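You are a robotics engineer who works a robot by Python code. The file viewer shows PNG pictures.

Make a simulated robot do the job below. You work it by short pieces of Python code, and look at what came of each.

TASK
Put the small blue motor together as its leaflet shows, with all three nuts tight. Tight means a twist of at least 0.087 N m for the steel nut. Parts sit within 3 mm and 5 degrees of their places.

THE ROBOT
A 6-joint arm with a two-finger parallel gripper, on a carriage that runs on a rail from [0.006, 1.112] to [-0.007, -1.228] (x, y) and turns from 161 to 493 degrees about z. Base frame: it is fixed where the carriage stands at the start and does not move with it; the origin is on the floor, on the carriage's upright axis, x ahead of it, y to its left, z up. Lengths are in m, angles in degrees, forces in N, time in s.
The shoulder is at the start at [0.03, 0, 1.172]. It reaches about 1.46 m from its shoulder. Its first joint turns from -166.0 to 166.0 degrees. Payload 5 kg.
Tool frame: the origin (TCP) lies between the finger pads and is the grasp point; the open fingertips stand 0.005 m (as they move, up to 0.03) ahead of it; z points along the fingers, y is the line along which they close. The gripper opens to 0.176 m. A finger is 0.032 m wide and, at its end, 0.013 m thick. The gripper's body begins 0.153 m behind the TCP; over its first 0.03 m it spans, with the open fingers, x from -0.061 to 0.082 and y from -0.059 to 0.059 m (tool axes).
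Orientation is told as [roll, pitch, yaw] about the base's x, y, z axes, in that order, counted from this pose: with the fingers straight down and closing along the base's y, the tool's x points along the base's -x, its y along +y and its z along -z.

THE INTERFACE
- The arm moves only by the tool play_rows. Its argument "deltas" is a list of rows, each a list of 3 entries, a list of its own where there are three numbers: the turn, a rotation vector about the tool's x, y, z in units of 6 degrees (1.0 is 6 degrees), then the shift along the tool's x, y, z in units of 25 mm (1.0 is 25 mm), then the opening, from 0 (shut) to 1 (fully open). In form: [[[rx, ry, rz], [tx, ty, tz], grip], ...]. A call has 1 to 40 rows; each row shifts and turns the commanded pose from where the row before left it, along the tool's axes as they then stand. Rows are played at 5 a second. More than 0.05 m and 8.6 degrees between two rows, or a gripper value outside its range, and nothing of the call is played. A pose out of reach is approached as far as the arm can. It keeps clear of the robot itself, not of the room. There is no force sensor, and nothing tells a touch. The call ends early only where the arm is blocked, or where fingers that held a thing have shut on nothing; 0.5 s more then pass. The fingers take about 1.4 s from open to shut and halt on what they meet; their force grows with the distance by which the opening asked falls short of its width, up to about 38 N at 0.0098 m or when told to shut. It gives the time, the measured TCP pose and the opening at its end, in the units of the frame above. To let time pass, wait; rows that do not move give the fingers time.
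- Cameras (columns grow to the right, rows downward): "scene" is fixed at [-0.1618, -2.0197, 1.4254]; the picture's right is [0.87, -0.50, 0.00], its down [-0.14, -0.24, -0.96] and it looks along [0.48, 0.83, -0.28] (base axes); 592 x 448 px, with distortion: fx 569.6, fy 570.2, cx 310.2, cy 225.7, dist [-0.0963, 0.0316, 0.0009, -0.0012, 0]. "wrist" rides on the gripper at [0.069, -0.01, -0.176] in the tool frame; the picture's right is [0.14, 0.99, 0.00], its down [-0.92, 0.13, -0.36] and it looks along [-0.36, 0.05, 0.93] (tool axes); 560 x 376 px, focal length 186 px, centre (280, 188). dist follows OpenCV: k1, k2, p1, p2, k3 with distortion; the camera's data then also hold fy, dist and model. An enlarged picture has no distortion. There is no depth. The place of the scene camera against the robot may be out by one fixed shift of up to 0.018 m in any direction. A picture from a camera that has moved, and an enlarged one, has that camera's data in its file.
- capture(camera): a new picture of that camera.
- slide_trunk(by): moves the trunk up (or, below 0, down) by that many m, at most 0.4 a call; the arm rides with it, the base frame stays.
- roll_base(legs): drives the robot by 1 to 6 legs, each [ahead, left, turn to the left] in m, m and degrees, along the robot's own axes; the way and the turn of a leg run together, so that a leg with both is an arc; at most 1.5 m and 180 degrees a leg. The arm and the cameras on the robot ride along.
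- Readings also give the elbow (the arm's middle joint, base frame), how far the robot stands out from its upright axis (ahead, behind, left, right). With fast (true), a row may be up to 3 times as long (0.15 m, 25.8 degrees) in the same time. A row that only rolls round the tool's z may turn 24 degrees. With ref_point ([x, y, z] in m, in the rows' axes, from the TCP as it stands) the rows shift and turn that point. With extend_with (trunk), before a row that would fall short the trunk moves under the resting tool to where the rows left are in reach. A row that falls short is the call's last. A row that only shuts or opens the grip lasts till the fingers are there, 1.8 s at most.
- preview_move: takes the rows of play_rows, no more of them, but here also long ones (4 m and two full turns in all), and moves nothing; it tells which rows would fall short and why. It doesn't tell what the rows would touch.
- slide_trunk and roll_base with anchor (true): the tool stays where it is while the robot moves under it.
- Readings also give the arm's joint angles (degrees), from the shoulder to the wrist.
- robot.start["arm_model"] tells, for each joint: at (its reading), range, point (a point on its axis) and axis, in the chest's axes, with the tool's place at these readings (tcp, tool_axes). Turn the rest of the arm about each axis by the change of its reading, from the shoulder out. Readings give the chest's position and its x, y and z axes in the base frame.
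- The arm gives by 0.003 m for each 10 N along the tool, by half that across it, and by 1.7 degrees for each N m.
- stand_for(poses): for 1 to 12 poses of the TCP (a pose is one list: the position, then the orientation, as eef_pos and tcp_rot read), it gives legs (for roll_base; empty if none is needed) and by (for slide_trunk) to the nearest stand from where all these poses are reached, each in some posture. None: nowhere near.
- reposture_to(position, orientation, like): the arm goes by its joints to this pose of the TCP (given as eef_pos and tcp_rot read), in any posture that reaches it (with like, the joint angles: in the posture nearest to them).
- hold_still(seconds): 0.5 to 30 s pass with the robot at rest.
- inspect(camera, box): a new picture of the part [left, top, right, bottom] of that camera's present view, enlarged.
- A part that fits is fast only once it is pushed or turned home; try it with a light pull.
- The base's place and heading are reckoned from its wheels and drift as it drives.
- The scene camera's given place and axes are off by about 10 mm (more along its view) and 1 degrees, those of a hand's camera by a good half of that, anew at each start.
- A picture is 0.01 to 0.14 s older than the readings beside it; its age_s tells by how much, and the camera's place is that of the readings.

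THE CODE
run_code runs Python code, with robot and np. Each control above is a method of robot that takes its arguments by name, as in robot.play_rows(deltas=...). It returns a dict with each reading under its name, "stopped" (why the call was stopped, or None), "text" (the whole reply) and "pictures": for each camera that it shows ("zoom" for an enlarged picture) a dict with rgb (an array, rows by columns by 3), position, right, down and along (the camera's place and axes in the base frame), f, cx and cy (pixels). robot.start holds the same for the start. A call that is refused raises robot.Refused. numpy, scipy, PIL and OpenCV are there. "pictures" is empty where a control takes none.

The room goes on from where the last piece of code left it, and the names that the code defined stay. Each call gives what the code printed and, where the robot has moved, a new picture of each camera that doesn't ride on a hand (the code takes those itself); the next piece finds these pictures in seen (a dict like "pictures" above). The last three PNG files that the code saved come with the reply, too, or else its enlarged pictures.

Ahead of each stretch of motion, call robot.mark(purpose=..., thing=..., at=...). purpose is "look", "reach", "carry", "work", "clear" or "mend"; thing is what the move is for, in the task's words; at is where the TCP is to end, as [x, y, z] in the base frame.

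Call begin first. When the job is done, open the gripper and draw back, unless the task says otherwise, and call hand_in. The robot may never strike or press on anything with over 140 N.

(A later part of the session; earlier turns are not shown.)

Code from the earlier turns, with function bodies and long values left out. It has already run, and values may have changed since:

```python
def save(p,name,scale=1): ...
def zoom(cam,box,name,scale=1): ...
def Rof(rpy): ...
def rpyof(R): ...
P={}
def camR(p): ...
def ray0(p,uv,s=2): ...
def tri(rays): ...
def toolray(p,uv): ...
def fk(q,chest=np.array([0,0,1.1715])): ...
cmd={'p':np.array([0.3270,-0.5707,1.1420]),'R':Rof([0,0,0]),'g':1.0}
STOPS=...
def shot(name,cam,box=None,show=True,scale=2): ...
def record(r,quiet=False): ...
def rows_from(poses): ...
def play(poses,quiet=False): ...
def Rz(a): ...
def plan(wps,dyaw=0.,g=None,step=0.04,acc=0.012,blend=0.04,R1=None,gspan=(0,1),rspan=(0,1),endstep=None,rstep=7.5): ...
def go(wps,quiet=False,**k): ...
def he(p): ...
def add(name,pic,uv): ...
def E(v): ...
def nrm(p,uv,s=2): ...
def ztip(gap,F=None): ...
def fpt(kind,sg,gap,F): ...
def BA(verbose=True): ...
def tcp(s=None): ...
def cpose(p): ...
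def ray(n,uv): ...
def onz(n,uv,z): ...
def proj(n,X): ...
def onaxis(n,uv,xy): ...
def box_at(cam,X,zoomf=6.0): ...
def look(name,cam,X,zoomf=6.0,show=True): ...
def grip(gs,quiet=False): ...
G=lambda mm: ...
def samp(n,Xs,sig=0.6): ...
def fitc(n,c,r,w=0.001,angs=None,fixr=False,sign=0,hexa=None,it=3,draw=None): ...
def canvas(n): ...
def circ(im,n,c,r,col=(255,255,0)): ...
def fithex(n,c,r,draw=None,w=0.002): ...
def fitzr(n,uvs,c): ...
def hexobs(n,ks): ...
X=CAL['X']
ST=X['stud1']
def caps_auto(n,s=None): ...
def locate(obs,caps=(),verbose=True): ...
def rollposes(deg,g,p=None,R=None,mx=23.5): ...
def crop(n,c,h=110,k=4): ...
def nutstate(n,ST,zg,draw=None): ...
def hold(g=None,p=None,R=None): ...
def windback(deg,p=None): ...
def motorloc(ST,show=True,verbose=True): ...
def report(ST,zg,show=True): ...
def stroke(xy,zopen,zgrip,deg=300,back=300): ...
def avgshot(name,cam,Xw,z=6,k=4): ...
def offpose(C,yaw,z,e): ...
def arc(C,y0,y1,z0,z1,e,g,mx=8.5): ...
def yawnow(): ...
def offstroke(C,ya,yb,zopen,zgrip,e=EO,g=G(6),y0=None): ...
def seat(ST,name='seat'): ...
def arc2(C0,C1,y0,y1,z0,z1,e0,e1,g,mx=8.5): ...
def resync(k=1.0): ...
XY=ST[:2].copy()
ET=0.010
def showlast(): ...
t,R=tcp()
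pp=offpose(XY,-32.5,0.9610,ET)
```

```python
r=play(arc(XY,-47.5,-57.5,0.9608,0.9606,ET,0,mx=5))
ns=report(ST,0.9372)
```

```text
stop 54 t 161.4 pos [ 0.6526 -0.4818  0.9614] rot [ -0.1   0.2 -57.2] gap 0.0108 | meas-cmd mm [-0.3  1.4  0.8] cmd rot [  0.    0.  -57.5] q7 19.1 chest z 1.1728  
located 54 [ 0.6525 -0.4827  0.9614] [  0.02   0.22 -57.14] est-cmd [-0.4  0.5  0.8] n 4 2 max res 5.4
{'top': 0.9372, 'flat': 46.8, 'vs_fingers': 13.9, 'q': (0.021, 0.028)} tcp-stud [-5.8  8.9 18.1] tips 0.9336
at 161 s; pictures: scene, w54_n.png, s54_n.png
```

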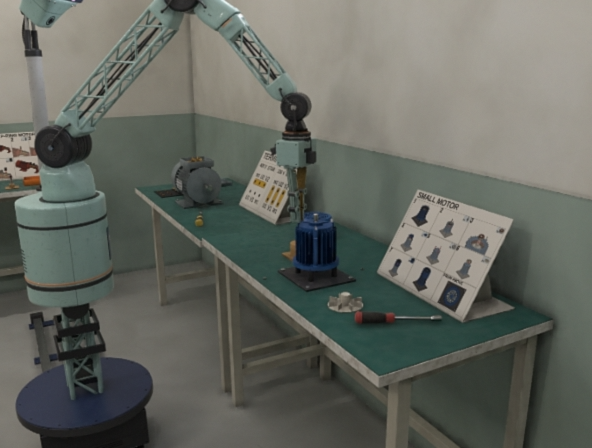

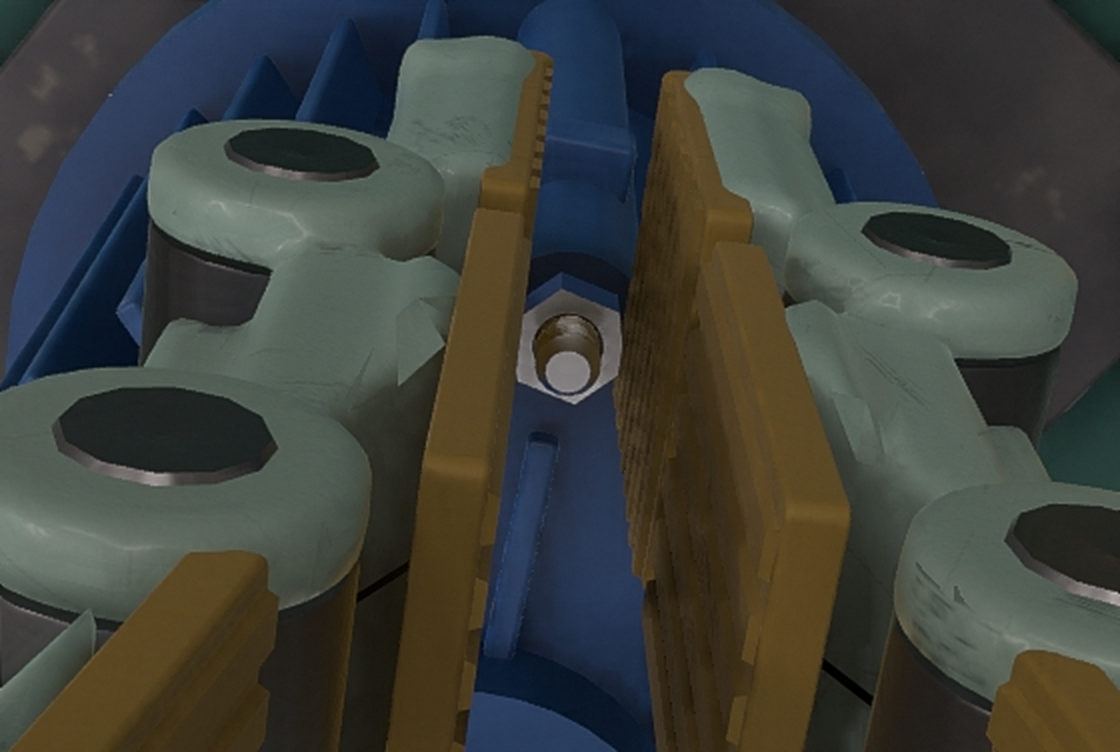

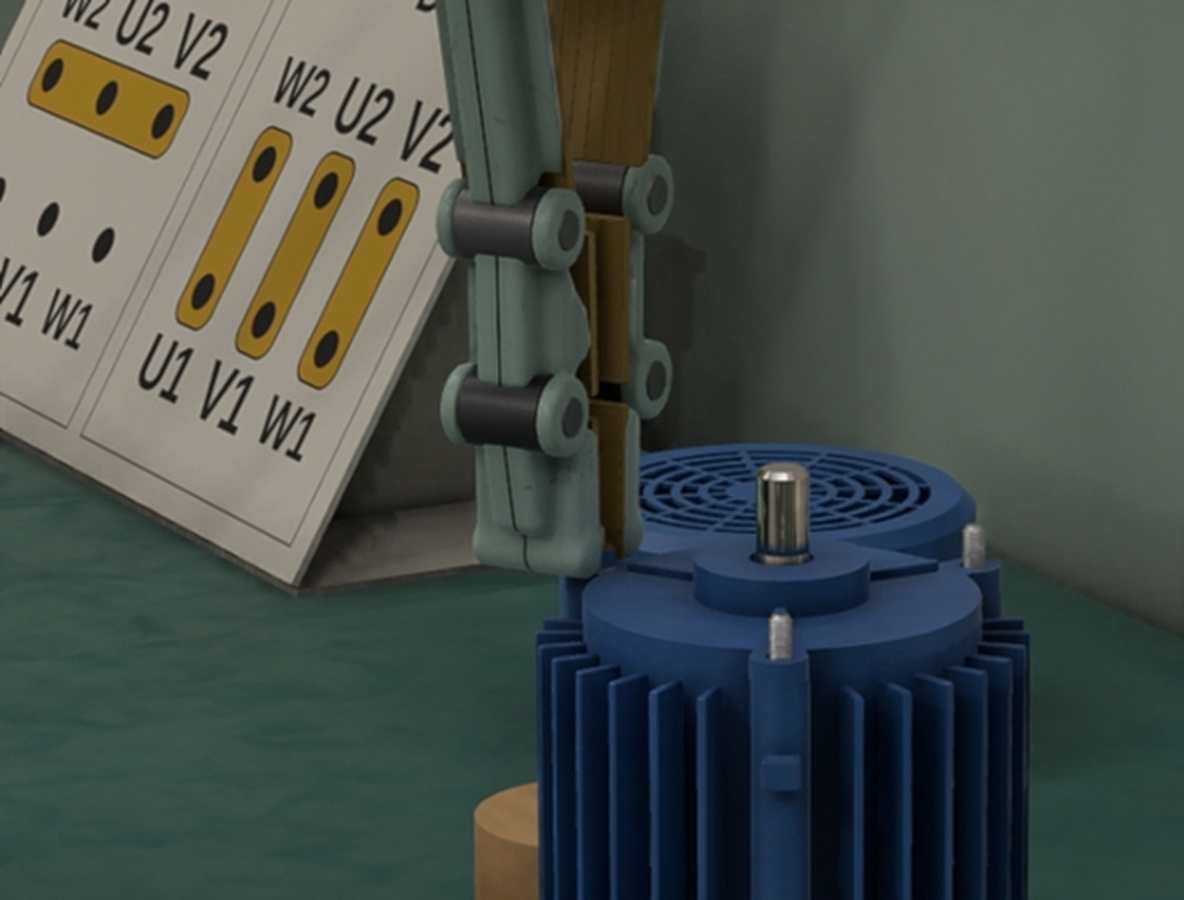

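```python
robot.mark(purpose='clear',thing='nut',at=list(cmd['p']+[0,0,0.03]))
r=play(hold(G(18)))
NB=X['nutB']
robot.mark(purpose='reach',thing='nut',at=[NB[0],NB[1],0.7885])
r=go([cmd['p']+[0,0,0.035],[NB[0],NB[1],0.985],[NB[0],NB[1],0.803]],dyaw=21.7+57.5,rspan=(0.06,0.8),g=G(22),blend=[0.015,0.04],step=0.035,acc=0.009,endstep=0.006)
def overnut(k,show=True):
    s=len(STOPS)-1;N=X[k];a,b=f'w{s}_a',f's{s}_a'
    look(a,'wrist',N+[0,0,0.005],5,show=show);look(b,'scene',N+[0,0,0.05],6,show=show)
    f=fithex(a,N,0.005);print(f)
    t,R=locate([(a,N,proj(a,f[0]))],caps_auto(b));print('nut in tool',R.T@(N-t)*1e3,'flats vs fingers',(f[3]-rpyof(R)[2]-90+30)%60-30);return t,R
t,R=overnut('nutB')
seat(X['stud1'])
```

```text
stop 55 t 162.1 pos [ 0.6525 -0.4819  0.9614] rot [ -0.1   0.2 -57.8] gap 0.0175 | meas-cmd mm [-0.4  1.3  0.8] cmd rot [  0.    0.  -57.5] q7 20.2 chest z 1.1728  
stop 56 t 166.2 pos [ 0.5354 -0.4786  0.8035] rot [ 0.2 -0.2 21.9] gap 0.0209 | meas-cmd mm [0.  0.4 0.5] cmd rot [ 0.   0.  21.7] q7 -65.9 chest z 1.1728  
(array([ 0.5351, -0.4788,  0.7634]), 0.00506, 0.032, 51.9)
located 56 [ 0.5354 -0.4783  0.8038] [ 0.19 -0.17 21.9 ] est-cmd [0.  0.7 0.8] n 1 2 max res 1.6
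nut in tool [ 0.4161 -0.7643 40.4394] flats vs fingers 0.003007380711231633
at 166 s; pictures: scene, w56_a.png, s56_a.png, seat.png
```

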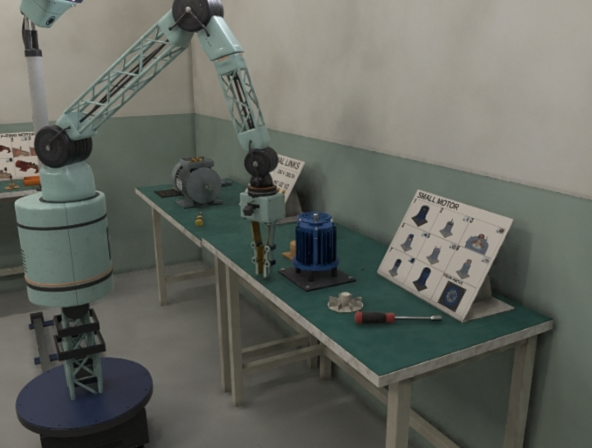

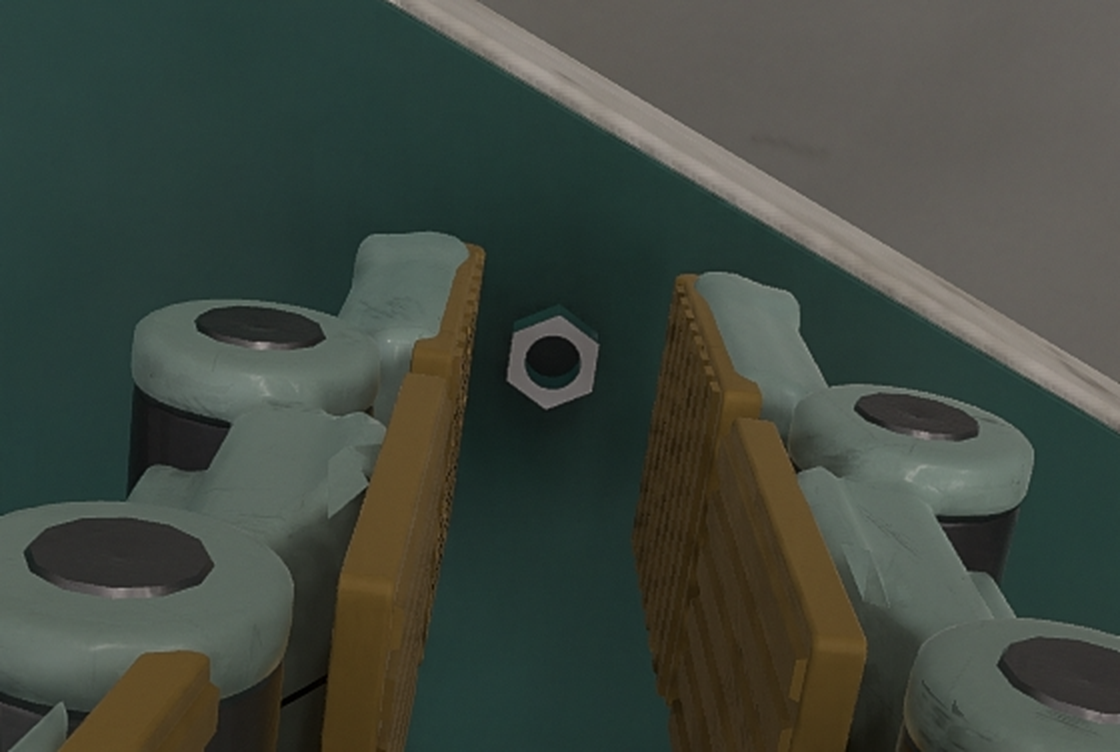

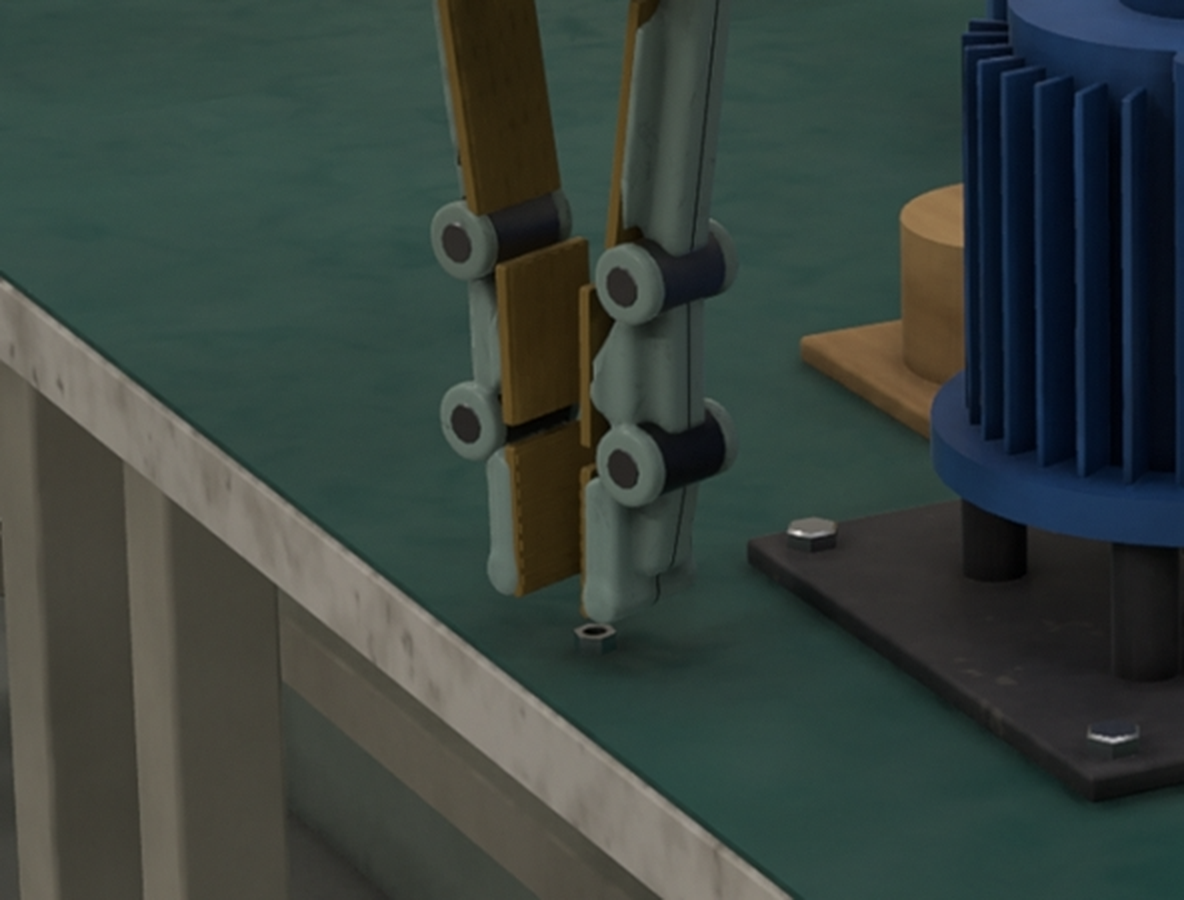

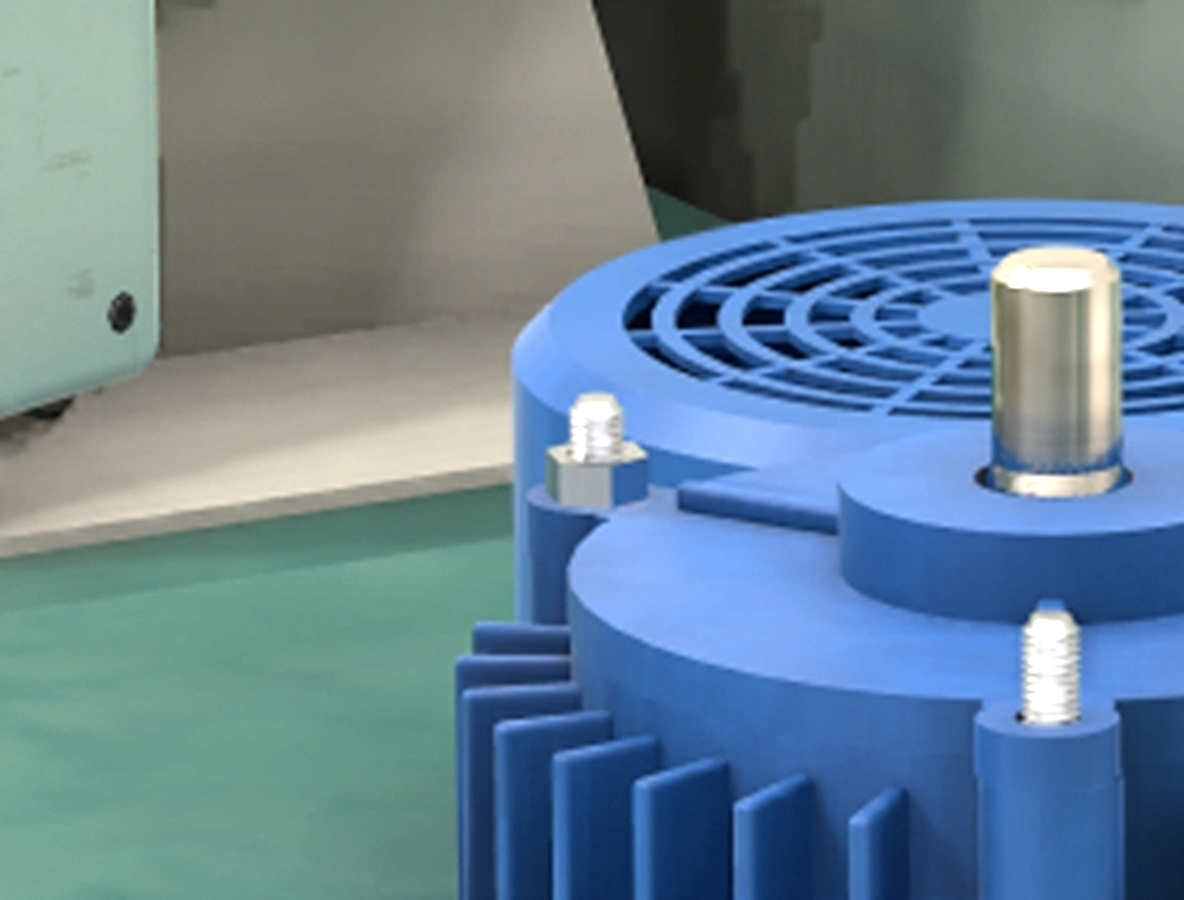

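```python
def picknut(k):
    N=X[k];resync()
    robot.mark(purpose='reach',thing='nut',at=[N[0],N[1],0.788])
    ps=plan([[N[0],N[1],0.797],[N[0],N[1],0.7884]],acc=0.003,g=G(16),blend=0.003)
    ps+=[(ps[-1][0],ps[-1][1],G(x)) for x in (16,0)]
    r=play(ps);s=len(STOPS)-1;a,b=f'w{s}_a',f's{s}_a'
    look(a,'wrist',N+[0,0,0.005],6,show=False);look(b,'scene',N+[0,0,0.05],6,show=False)
    t,R=tcp();f=fitc(a,[t[0],t[1],N[2]],0.0033,w=0.001,sign=1);print(f)
    t,R=locate([(a,N,proj(a,f[0]))],caps_auto(b));f=fitc(a,[t[0],t[1],N[2]],0.0033,w=0.001,sign=1)
    NT=R.T@(f[0]-t);print('nut top in tool',NT);return r,NT
def overstud(ST,NT):
    t,R=motorloc(ST);n=f'w{len(STOPS)-1}_n';f=fitc(n,t+R@NT,0.0033,w=0.0006,sign=1);print('nut-stud',(f[0]-ST)*1e3,'in tool',R.T@(f[0]-t),f[1:]);return f[0]-ST
r,NT=picknut('nutB');LOOSE=['nutC']
if abs(r['finger_gap']-0.010)<0.0012:
    ST=X['stud2']
    robot.mark(purpose='carry',thing='nut',at=[ST[0],ST[1],0.966])
    ps=plan([[cmd['p'][0],cmd['p'][1],0.995],[ST[0],ST[1],0.995],[ST[0],ST[1],0.977]],dyaw=118-21.7,rspan=(0.1,0.9),blend=[0.06,0.012],step=0.035,acc=0.009,endstep=0.004)
    print(robot.preview_move(deltas=rows_from(ps))['text'])
    r=play(ps); d=overstud(ST,NT); print(r['text'])
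```

```text
stop 57 t 167.8 pos [ 0.5343 -0.4809  0.7892] rot [ 0.3 -0.2 21.8] gap 0.0096 | meas-cmd mm [-1.1 -1.9  0.8] cmd rot [ 0.   0.  21.7] q7 -66.1 chest z 1.1728  
(array([ 0.5346, -0.4795,  0.7634]), 0.0033, 0.02, 0.0)
located 57 [ 0.5355 -0.4792  0.7884] [ 0.28 -0.19 21.81] est-cmd [ 0.1 -0.1 -0. ] n 1 2 max res 1.0
nut top in tool [0.0001 0.     0.025 ]
every row is in reach
stop 58 t 172.4 pos [ 0.6562 -0.5924  0.9769] rot [  0.2  -0.2 118. ] gap 0.0096 | meas-cmd mm [-1.6 -0.4 -0.1] cmd rot [  0.   0. 118.] q7 -161.2 chest z 1.1728  
located 58 [ 0.6569 -0.5917  0.9777] [  0.16  -0.15 117.95] est-cmd [-0.9  0.3  0.7] n 2 2 max res 1.1
nut-stud [-0.9575  0.1922  9.4308] in tool [0.0002 0.     0.025 ] (0.00331, 0.023, 0.0)
t: 172.4
eef_pos: [0.6562, -0.5924, 0.9769]
tcp_rot: [0.2, -0.2, 118.0]
finger_gap: 0.0096
joint angles: [43.3, 44.8, 0.0, 88.5, -0.2, 46.9, -161.2]
elbow: [0.3859, -0.3363, 1.6025]
joints allow a turn about the tool's z of: [330.0, -10.0]
trunk travel left (down, up): [-0.139, 0.211]
robot x, y, heading: [0.001, 0.0023, 0.1]
stands out: [0.73, 0.247, 1.343, 1.459]
chest position: [0.0011, -0.001, 1.1728]
chest axes: [[1.0, 0.0, 0.0], [0.0, 1.0, 0.0], [0.0, 0.0, 1.0]]
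at 172 s; pictures: scene, w58_n.png, s58_n.png
```

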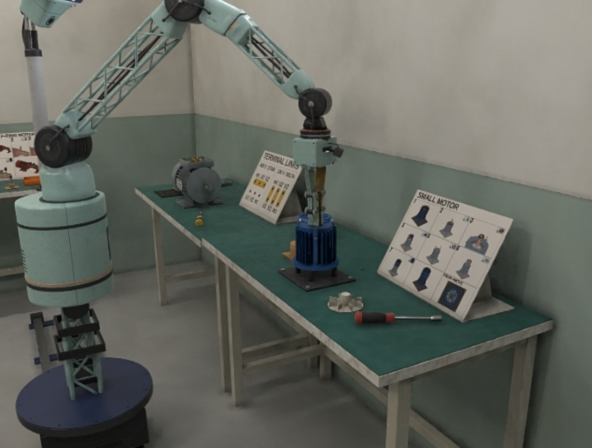

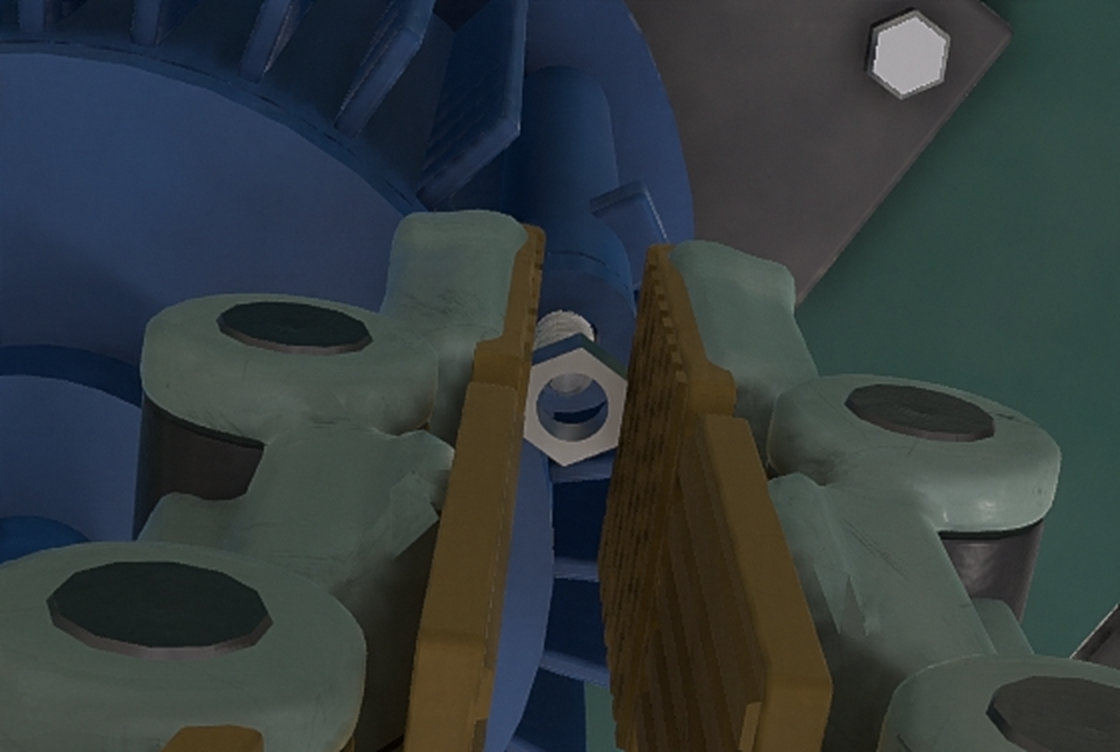

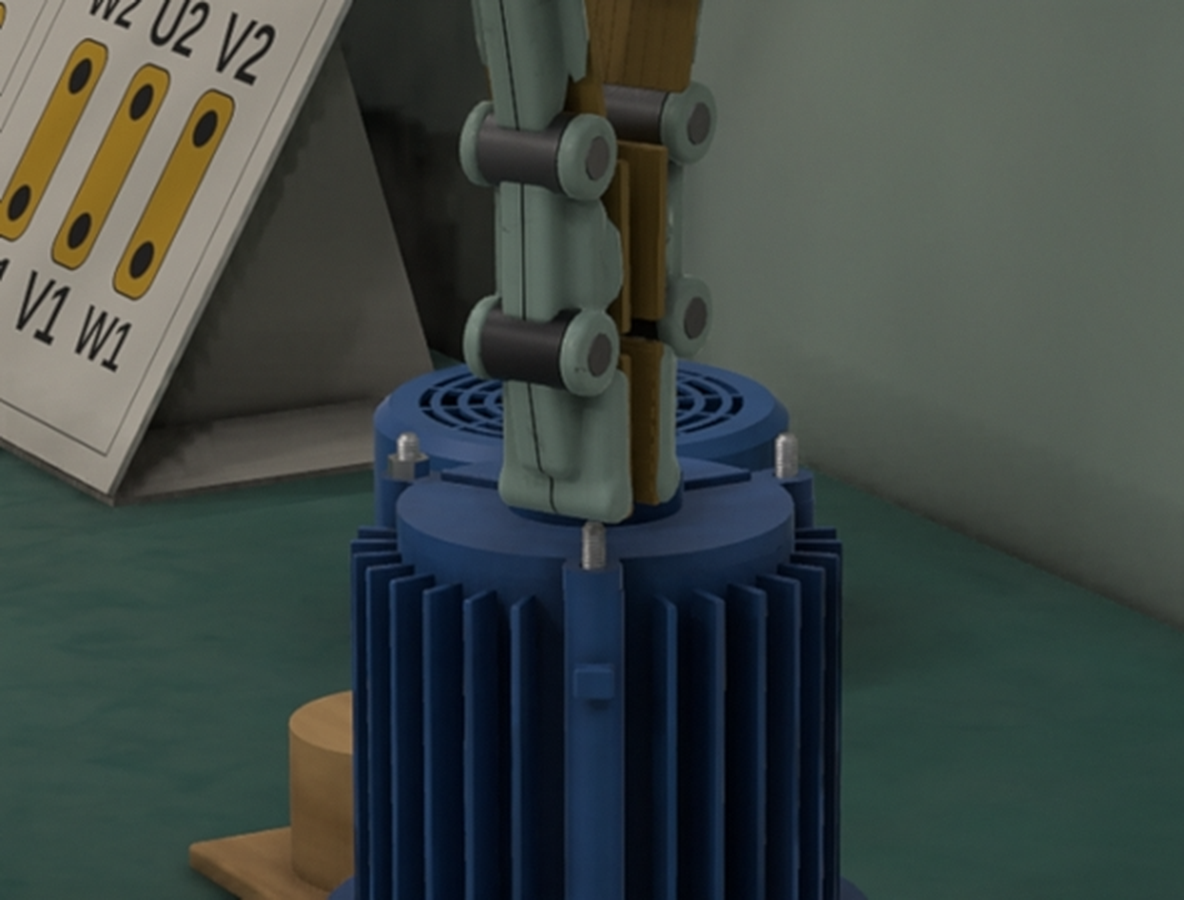

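```python
resync()
r=go([[ST[0],ST[1],0.9755],[ST[0],ST[1],0.9644]],dyaw=2,step=0.003,acc=0.0012,blend=0.001)
ns=report(ST,0.9412)
```

```text
stop 59 t 174.0 pos [ 0.6572 -0.5916  0.967 ] rot [  0.2  -0.3 120. ] gap 0.0096 | meas-cmd mm [-0.6  0.4  2.6] cmd rot [  0.   0. 120.] q7 -163.4 chest z 1.1729  
located 59 [ 0.6579 -0.5921  0.9665] [  0.08  -0.3  120.03] est-cmd [ 0.1 -0.1  2.1] n 3 2 max res 3.6
{'top': 0.9411, 'flat': 29.7, 'vs_fingers': -0.3, 'q': (0.026, 0.027)} tcp-stud [ 0.1 -0.1 23.3] tips 0.9388
at 174 s; pictures: scene, w59_n.png, s59_n.png
```

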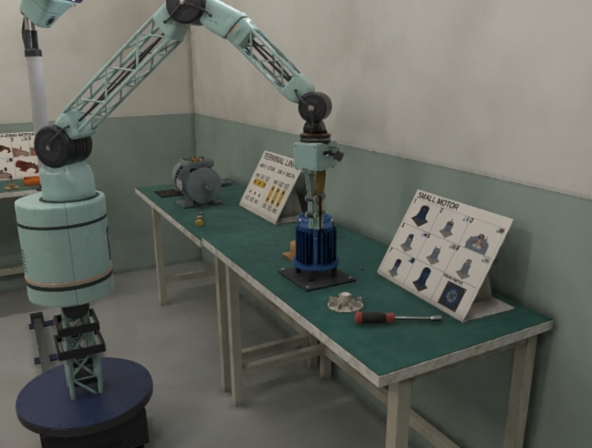

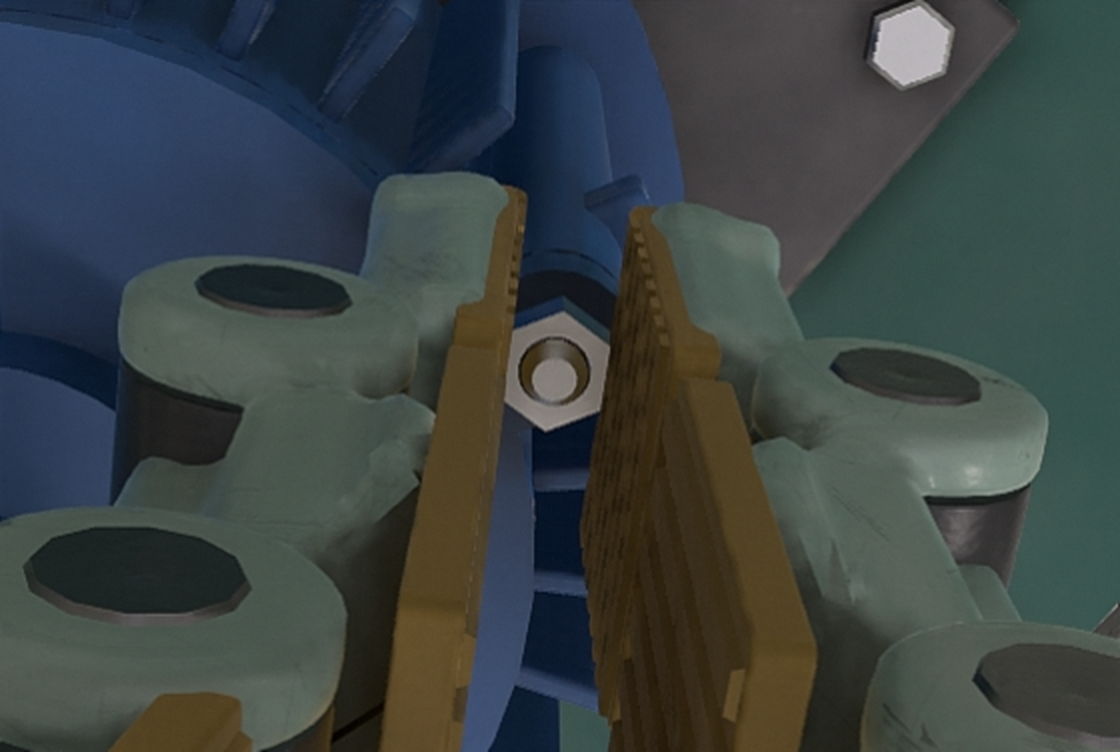

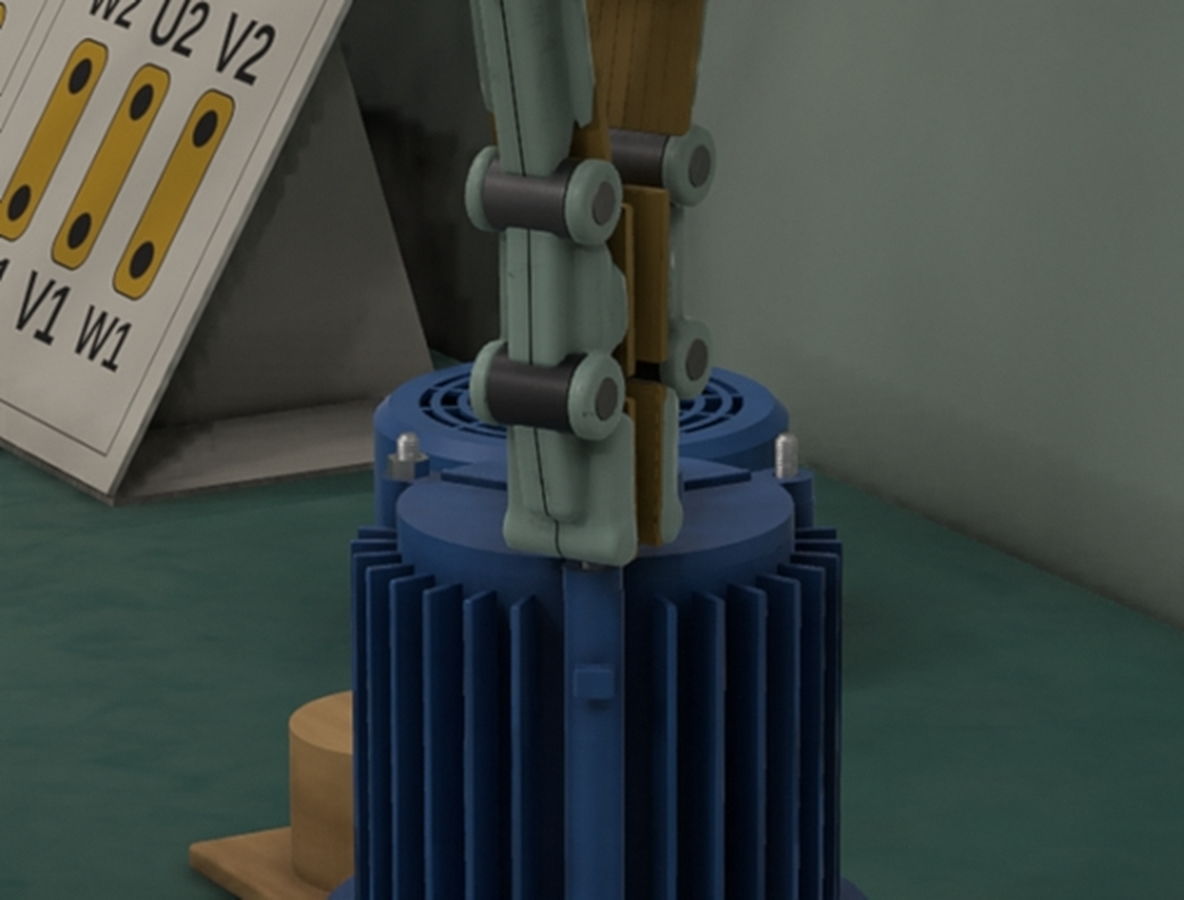

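```python
XY=ST[:2].copy()
robot.mark(purpose='work',thing='nut',at=[ST[0],ST[1],0.9655])
r=play(rollposes(300,0))
ns=report(ST,0.9403,show=False)
if ns['top']<0.9407 and abs(r['finger_gap']-0.01)<0.001:
    r=play(windback(300,[*XY,0.9661]))
    ns=report(ST,0.9403,show=False)
showlast()
```

```text
stop 60 t 177.8 pos [ 0.6566 -0.5934  0.9657] rot [   0.    -0.1 -179.8] gap 0.0096 | meas-cmd mm [-1.2 -1.4  1.3] cmd rot [  0.   0. 180.] q7 136.6 chest z 1.1728  
located 60 [ 0.6578 -0.5919  0.9654] [   0.01   -0.12 -179.78] est-cmd [0.  0.1 1. ] n 6 2 max res 2.9
{'top': 0.9403, 'flat': 30.7, 'vs_fingers': 0.5, 'q': (0.023, 0.027)} tcp-stud [ 0.   0.1 22.2] tips 0.9377
stop 61 t 182.3 pos [ 0.6583 -0.5941  0.9658] rot [  0.   -0.1 120.5] gap 0.0162 | meas-cmd mm [ 0.5 -2.1 -0.3] cmd rot [  0.   0. 120.] q7 -163.7 chest z 1.1728  
located 61 [ 0.6586 -0.5938  0.9655] [ -0.01  -0.07 120.45] est-cmd [ 0.8 -1.8 -0.6] n 3 2 max res 3.3
{'top': 0.9403, 'flat': 30.0, 'vs_fingers': -0.4, 'q': (0.022, 0.027)} tcp-stud [ 0.8 -1.8 22.2] tips 0.9371
at 182 s; pictures: scene, a.png, b.png
```

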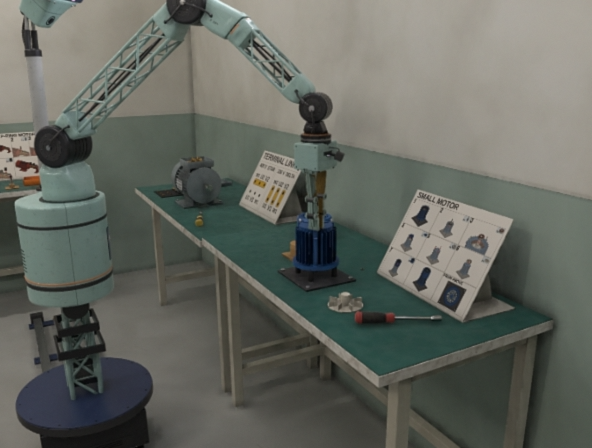

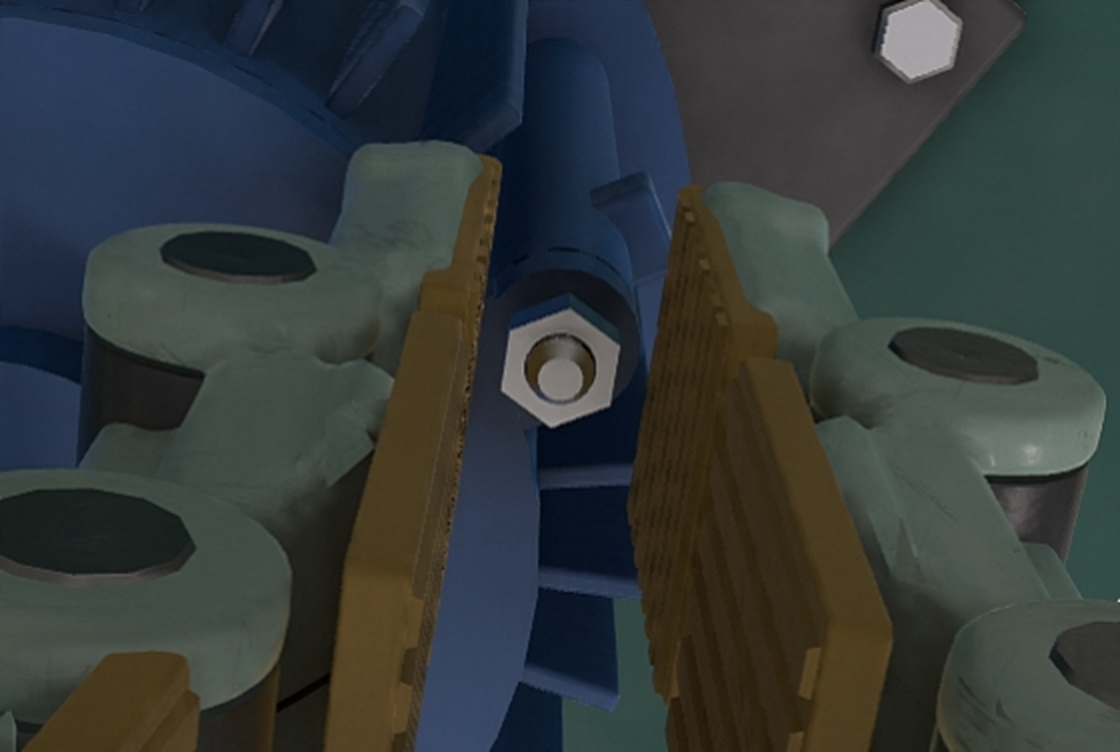

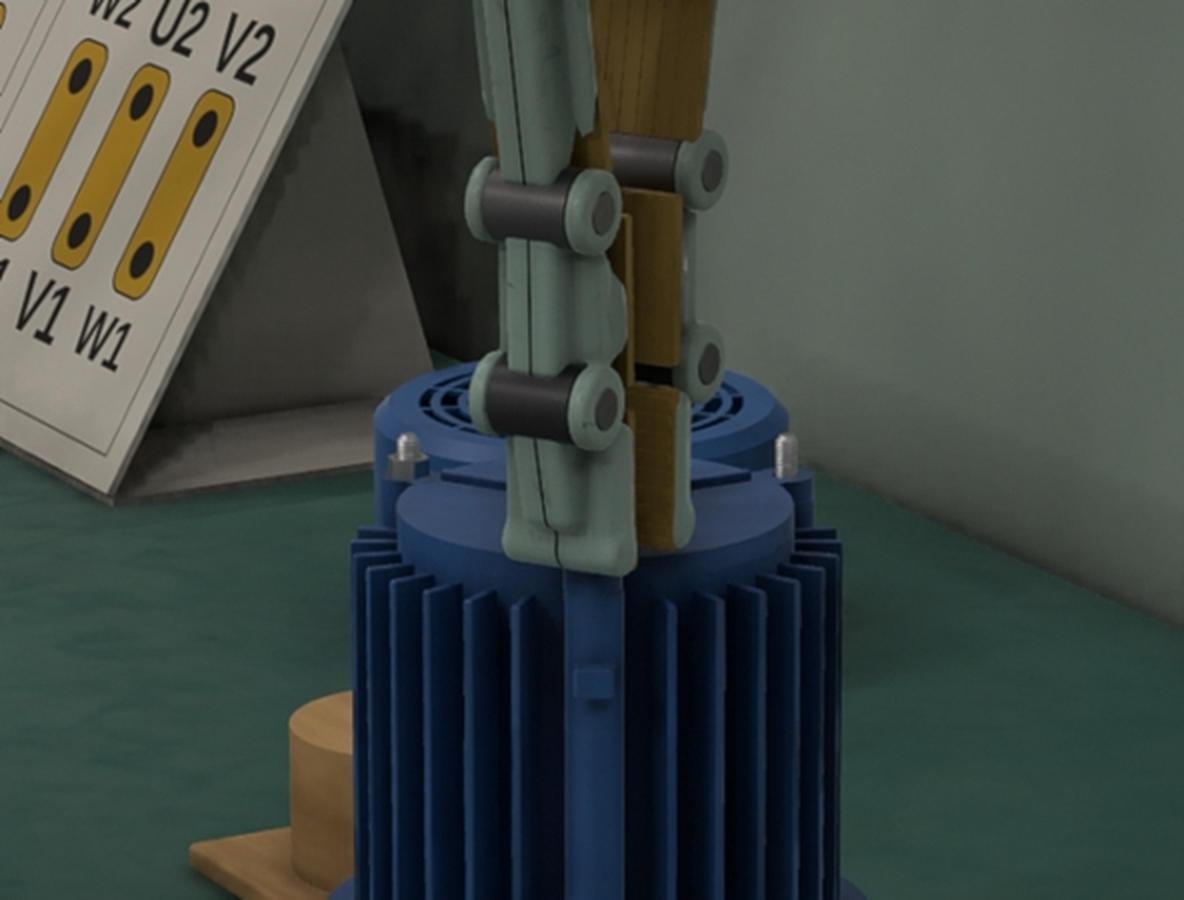

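```python
def second_long(ST):
    resync(0.9);p=np.array([ST[0],ST[1],0.9655])
    robot.mark(purpose='work',thing='nut',at=list(p))
    r=play(hold(G(16),p)+hold(G(6),p)+rollposes(300,G(6),p))
    return r,report(ST,0.9395,show=False)
r,ns=second_long(ST)
ok=ns['top']<0.9398 and abs(r['finger_gap']-0.01)<0.001
SG=-1;EO=0.0130*SG;YC=-120
if ok:
    ps=hold(p=[*XY,0.9662])+hold(G(17),[*XY,0.9662])+arc2(XY,XY,-180,YC+60-16,0.9662,0.9660,0,EO,G(17))
    ps+=[(*offpose(XY,YC+60-8,0.9645,EO),G(17)),(*offpose(XY,YC+60-2,0.9632,EO),G(16)),(*offpose(XY,YC+60,0.9628,EO),G(16))]
    r=play(ps);ns=report(ST,0.9395,show=False);t,R=tcp();print('stud in tool',R.T@(ST-t))
showlast()
```

```text
stop 62 t 187.3 pos [ 0.6578 -0.5927  0.9644] rot [ -0.1   0.  179.6] gap 0.01 | meas-cmd mm [-0.  -0.7 -1.1] cmd rot [  0.   0. 180.] q7 137.0 chest z 1.1728  
located 62 [ 0.6577 -0.5919  0.9647] [  0.     0.03 179.67] est-cmd [-0.1  0.1 -0.8] n 4 2 max res 1.4
{'top': 0.9394, 'flat': 30.2, 'vs_fingers': 0.5, 'q': (0.024, 0.015)} tcp-stud [-0.1  0.1 21.5] tips 0.9369
stop 63 t 191.7 pos [ 0.6642 -0.6031  0.9642] rot [  0.1   0.4 -59.9] gap 0.0166 | meas-cmd mm [-0.1  0.1  1.4] cmd rot [  0.   0. -60.] q7 16.0 chest z 1.1728  
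located 63 [ 0.6637 -0.6028  0.9633] [  0.15   0.34 -59.89] est-cmd [-0.6  0.4  0.5] n 6 2 max res 1.6
{'top': 0.9393, 'flat': 29.5, 'vs_fingers': -0.6, 'q': (0.023, 0.015)} tcp-stud [  5.9 -10.8  20.1] tips 0.9349
stud in tool [0.0122 0.0003 0.0202]
at 192 s; pictures: scene, a.png, b.png
```

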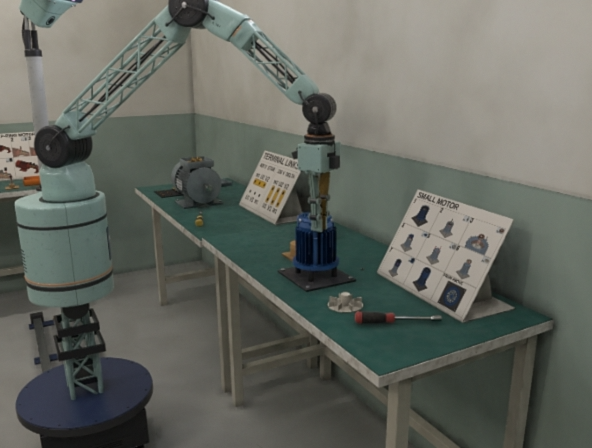

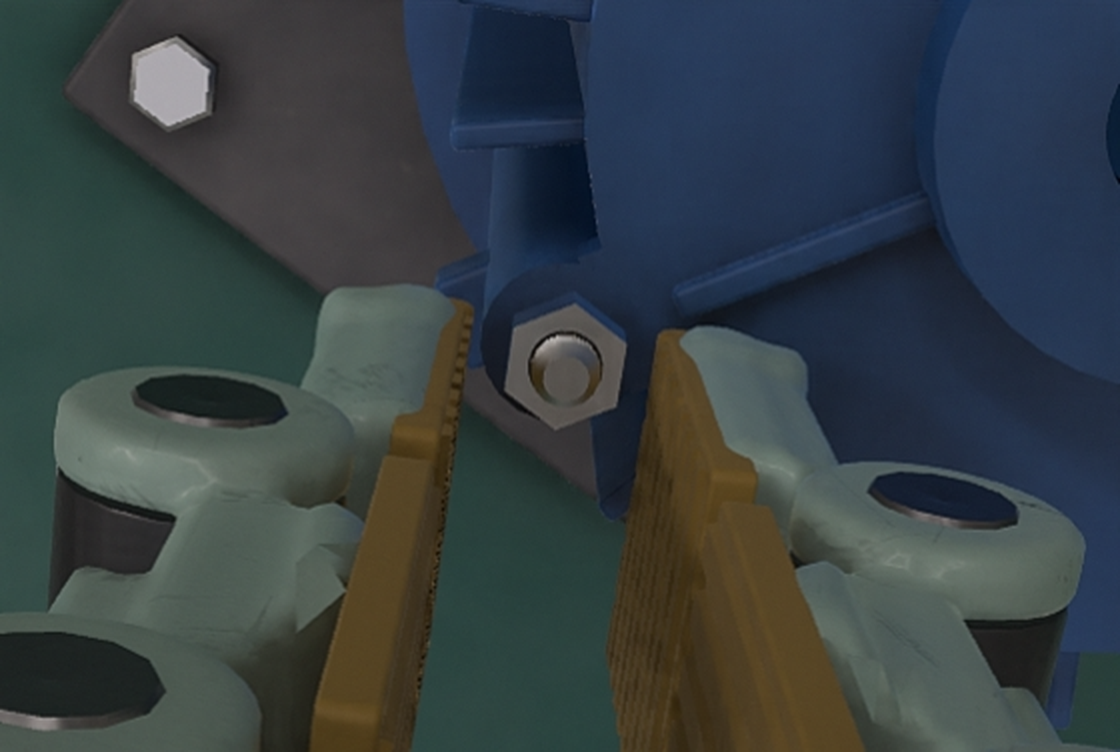

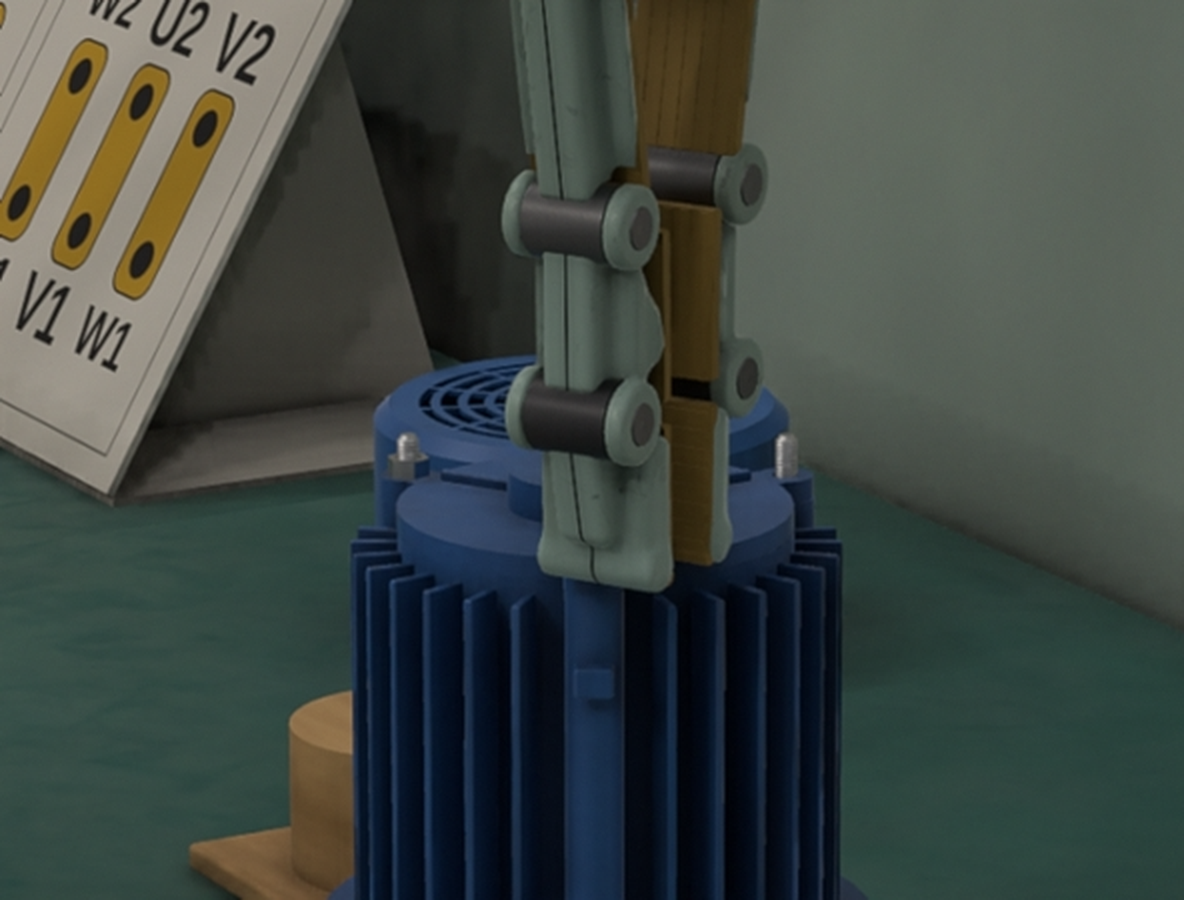

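```python
def rundown(ST,YC,EO,top,n,lastback=True):
    XY=ST[:2]
    for i in range(n):
        resync(0.7);zg=max(top+0.0238,0.9617)
        robot.mark(purpose='work',thing='nut',at=list(offpose(XY,YC-60,zg,EO)[0]))
        pp=offpose(XY,YC+60,zg,EO)
        r=play([(*pp,G(15)),(*pp,G(6))]+arc(XY,YC+60,YC-60,zg,zg-0.0003,EO,G(6)),quiet=True);top-=0.00033
        t,R=motorloc(ST,False,False);ns=nutstate(f'w{len(STOPS)-1}_n',ST,top);print('stroke',i,'gap',r['finger_gap'],ns,'stud in tool',np.round(R.T@(ST-t)*1e3,1))
        if r['stopped'] or abs(r['finger_gap']-0.0099)>0.001 or abs(ns['vs_fingers'])>3 or abs(ns['top']-top)>0.0004: return False,top
        if i==n-1 and not lastback: break
        zo=max(zg+0.0004,0.9625)
        r=play(hold(G(16))+arc(XY,YC-60,YC+60,zo,zo,EO,G(16)),quiet=True)
        t,R=motorloc(ST,False,False);ns=nutstate(f'w{len(STOPS)-1}_n',ST,top);print('   back',ns,'stud in tool',np.round(R.T@(ST-t)*1e3,1))
        if r['stopped'] or abs(ns['vs_fingers'])>6 or np.linalg.norm(t-cmd['p'])>0.003: return False,top
    return True,top
EO=-0.0128
ok,top=rundown(ST,YC,EO,0.93945,3);print(ok,top);showlast()
```

```text
stroke 0 gap 0.01 {'top': 0.939, 'flat': 30.6, 'vs_fingers': 0.5, 'q': (0.019, 0.027)} stud in tool [13.   0.2 19.7]
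   back {'top': 0.9391, 'flat': 29.8, 'vs_fingers': -0.3, 'q': (0.02, 0.017)} stud in tool [12.   0.7 20. ]
stroke 1 gap 0.0101 {'top': 0.9387, 'flat': 29.8, 'vs_fingers': -0.2, 'q': (0.029, 0.014)} stud in tool [13.   0.  19.1]
   back {'top': 0.9387, 'flat': 28.9, 'vs_fingers': -1.3, 'q': (0.025, 0.021)} stud in tool [13.3  0.6 20.5]
stroke 2 gap 0.0101 {'top': 0.9385, 'flat': 30.6, 'vs_fingers': 0.5, 'q': (0.028, 0.027)} stud in tool [13.1  0.1 19.2]
   back {'top': 0.9383, 'flat': 29.6, 'vs_fingers': -0.4, 'q': (0.025, 0.021)} stud in tool [14.4  0.7 20.6]
True 0.9384599999999998
at 216 s; pictures: scene, a.png, b.png
```

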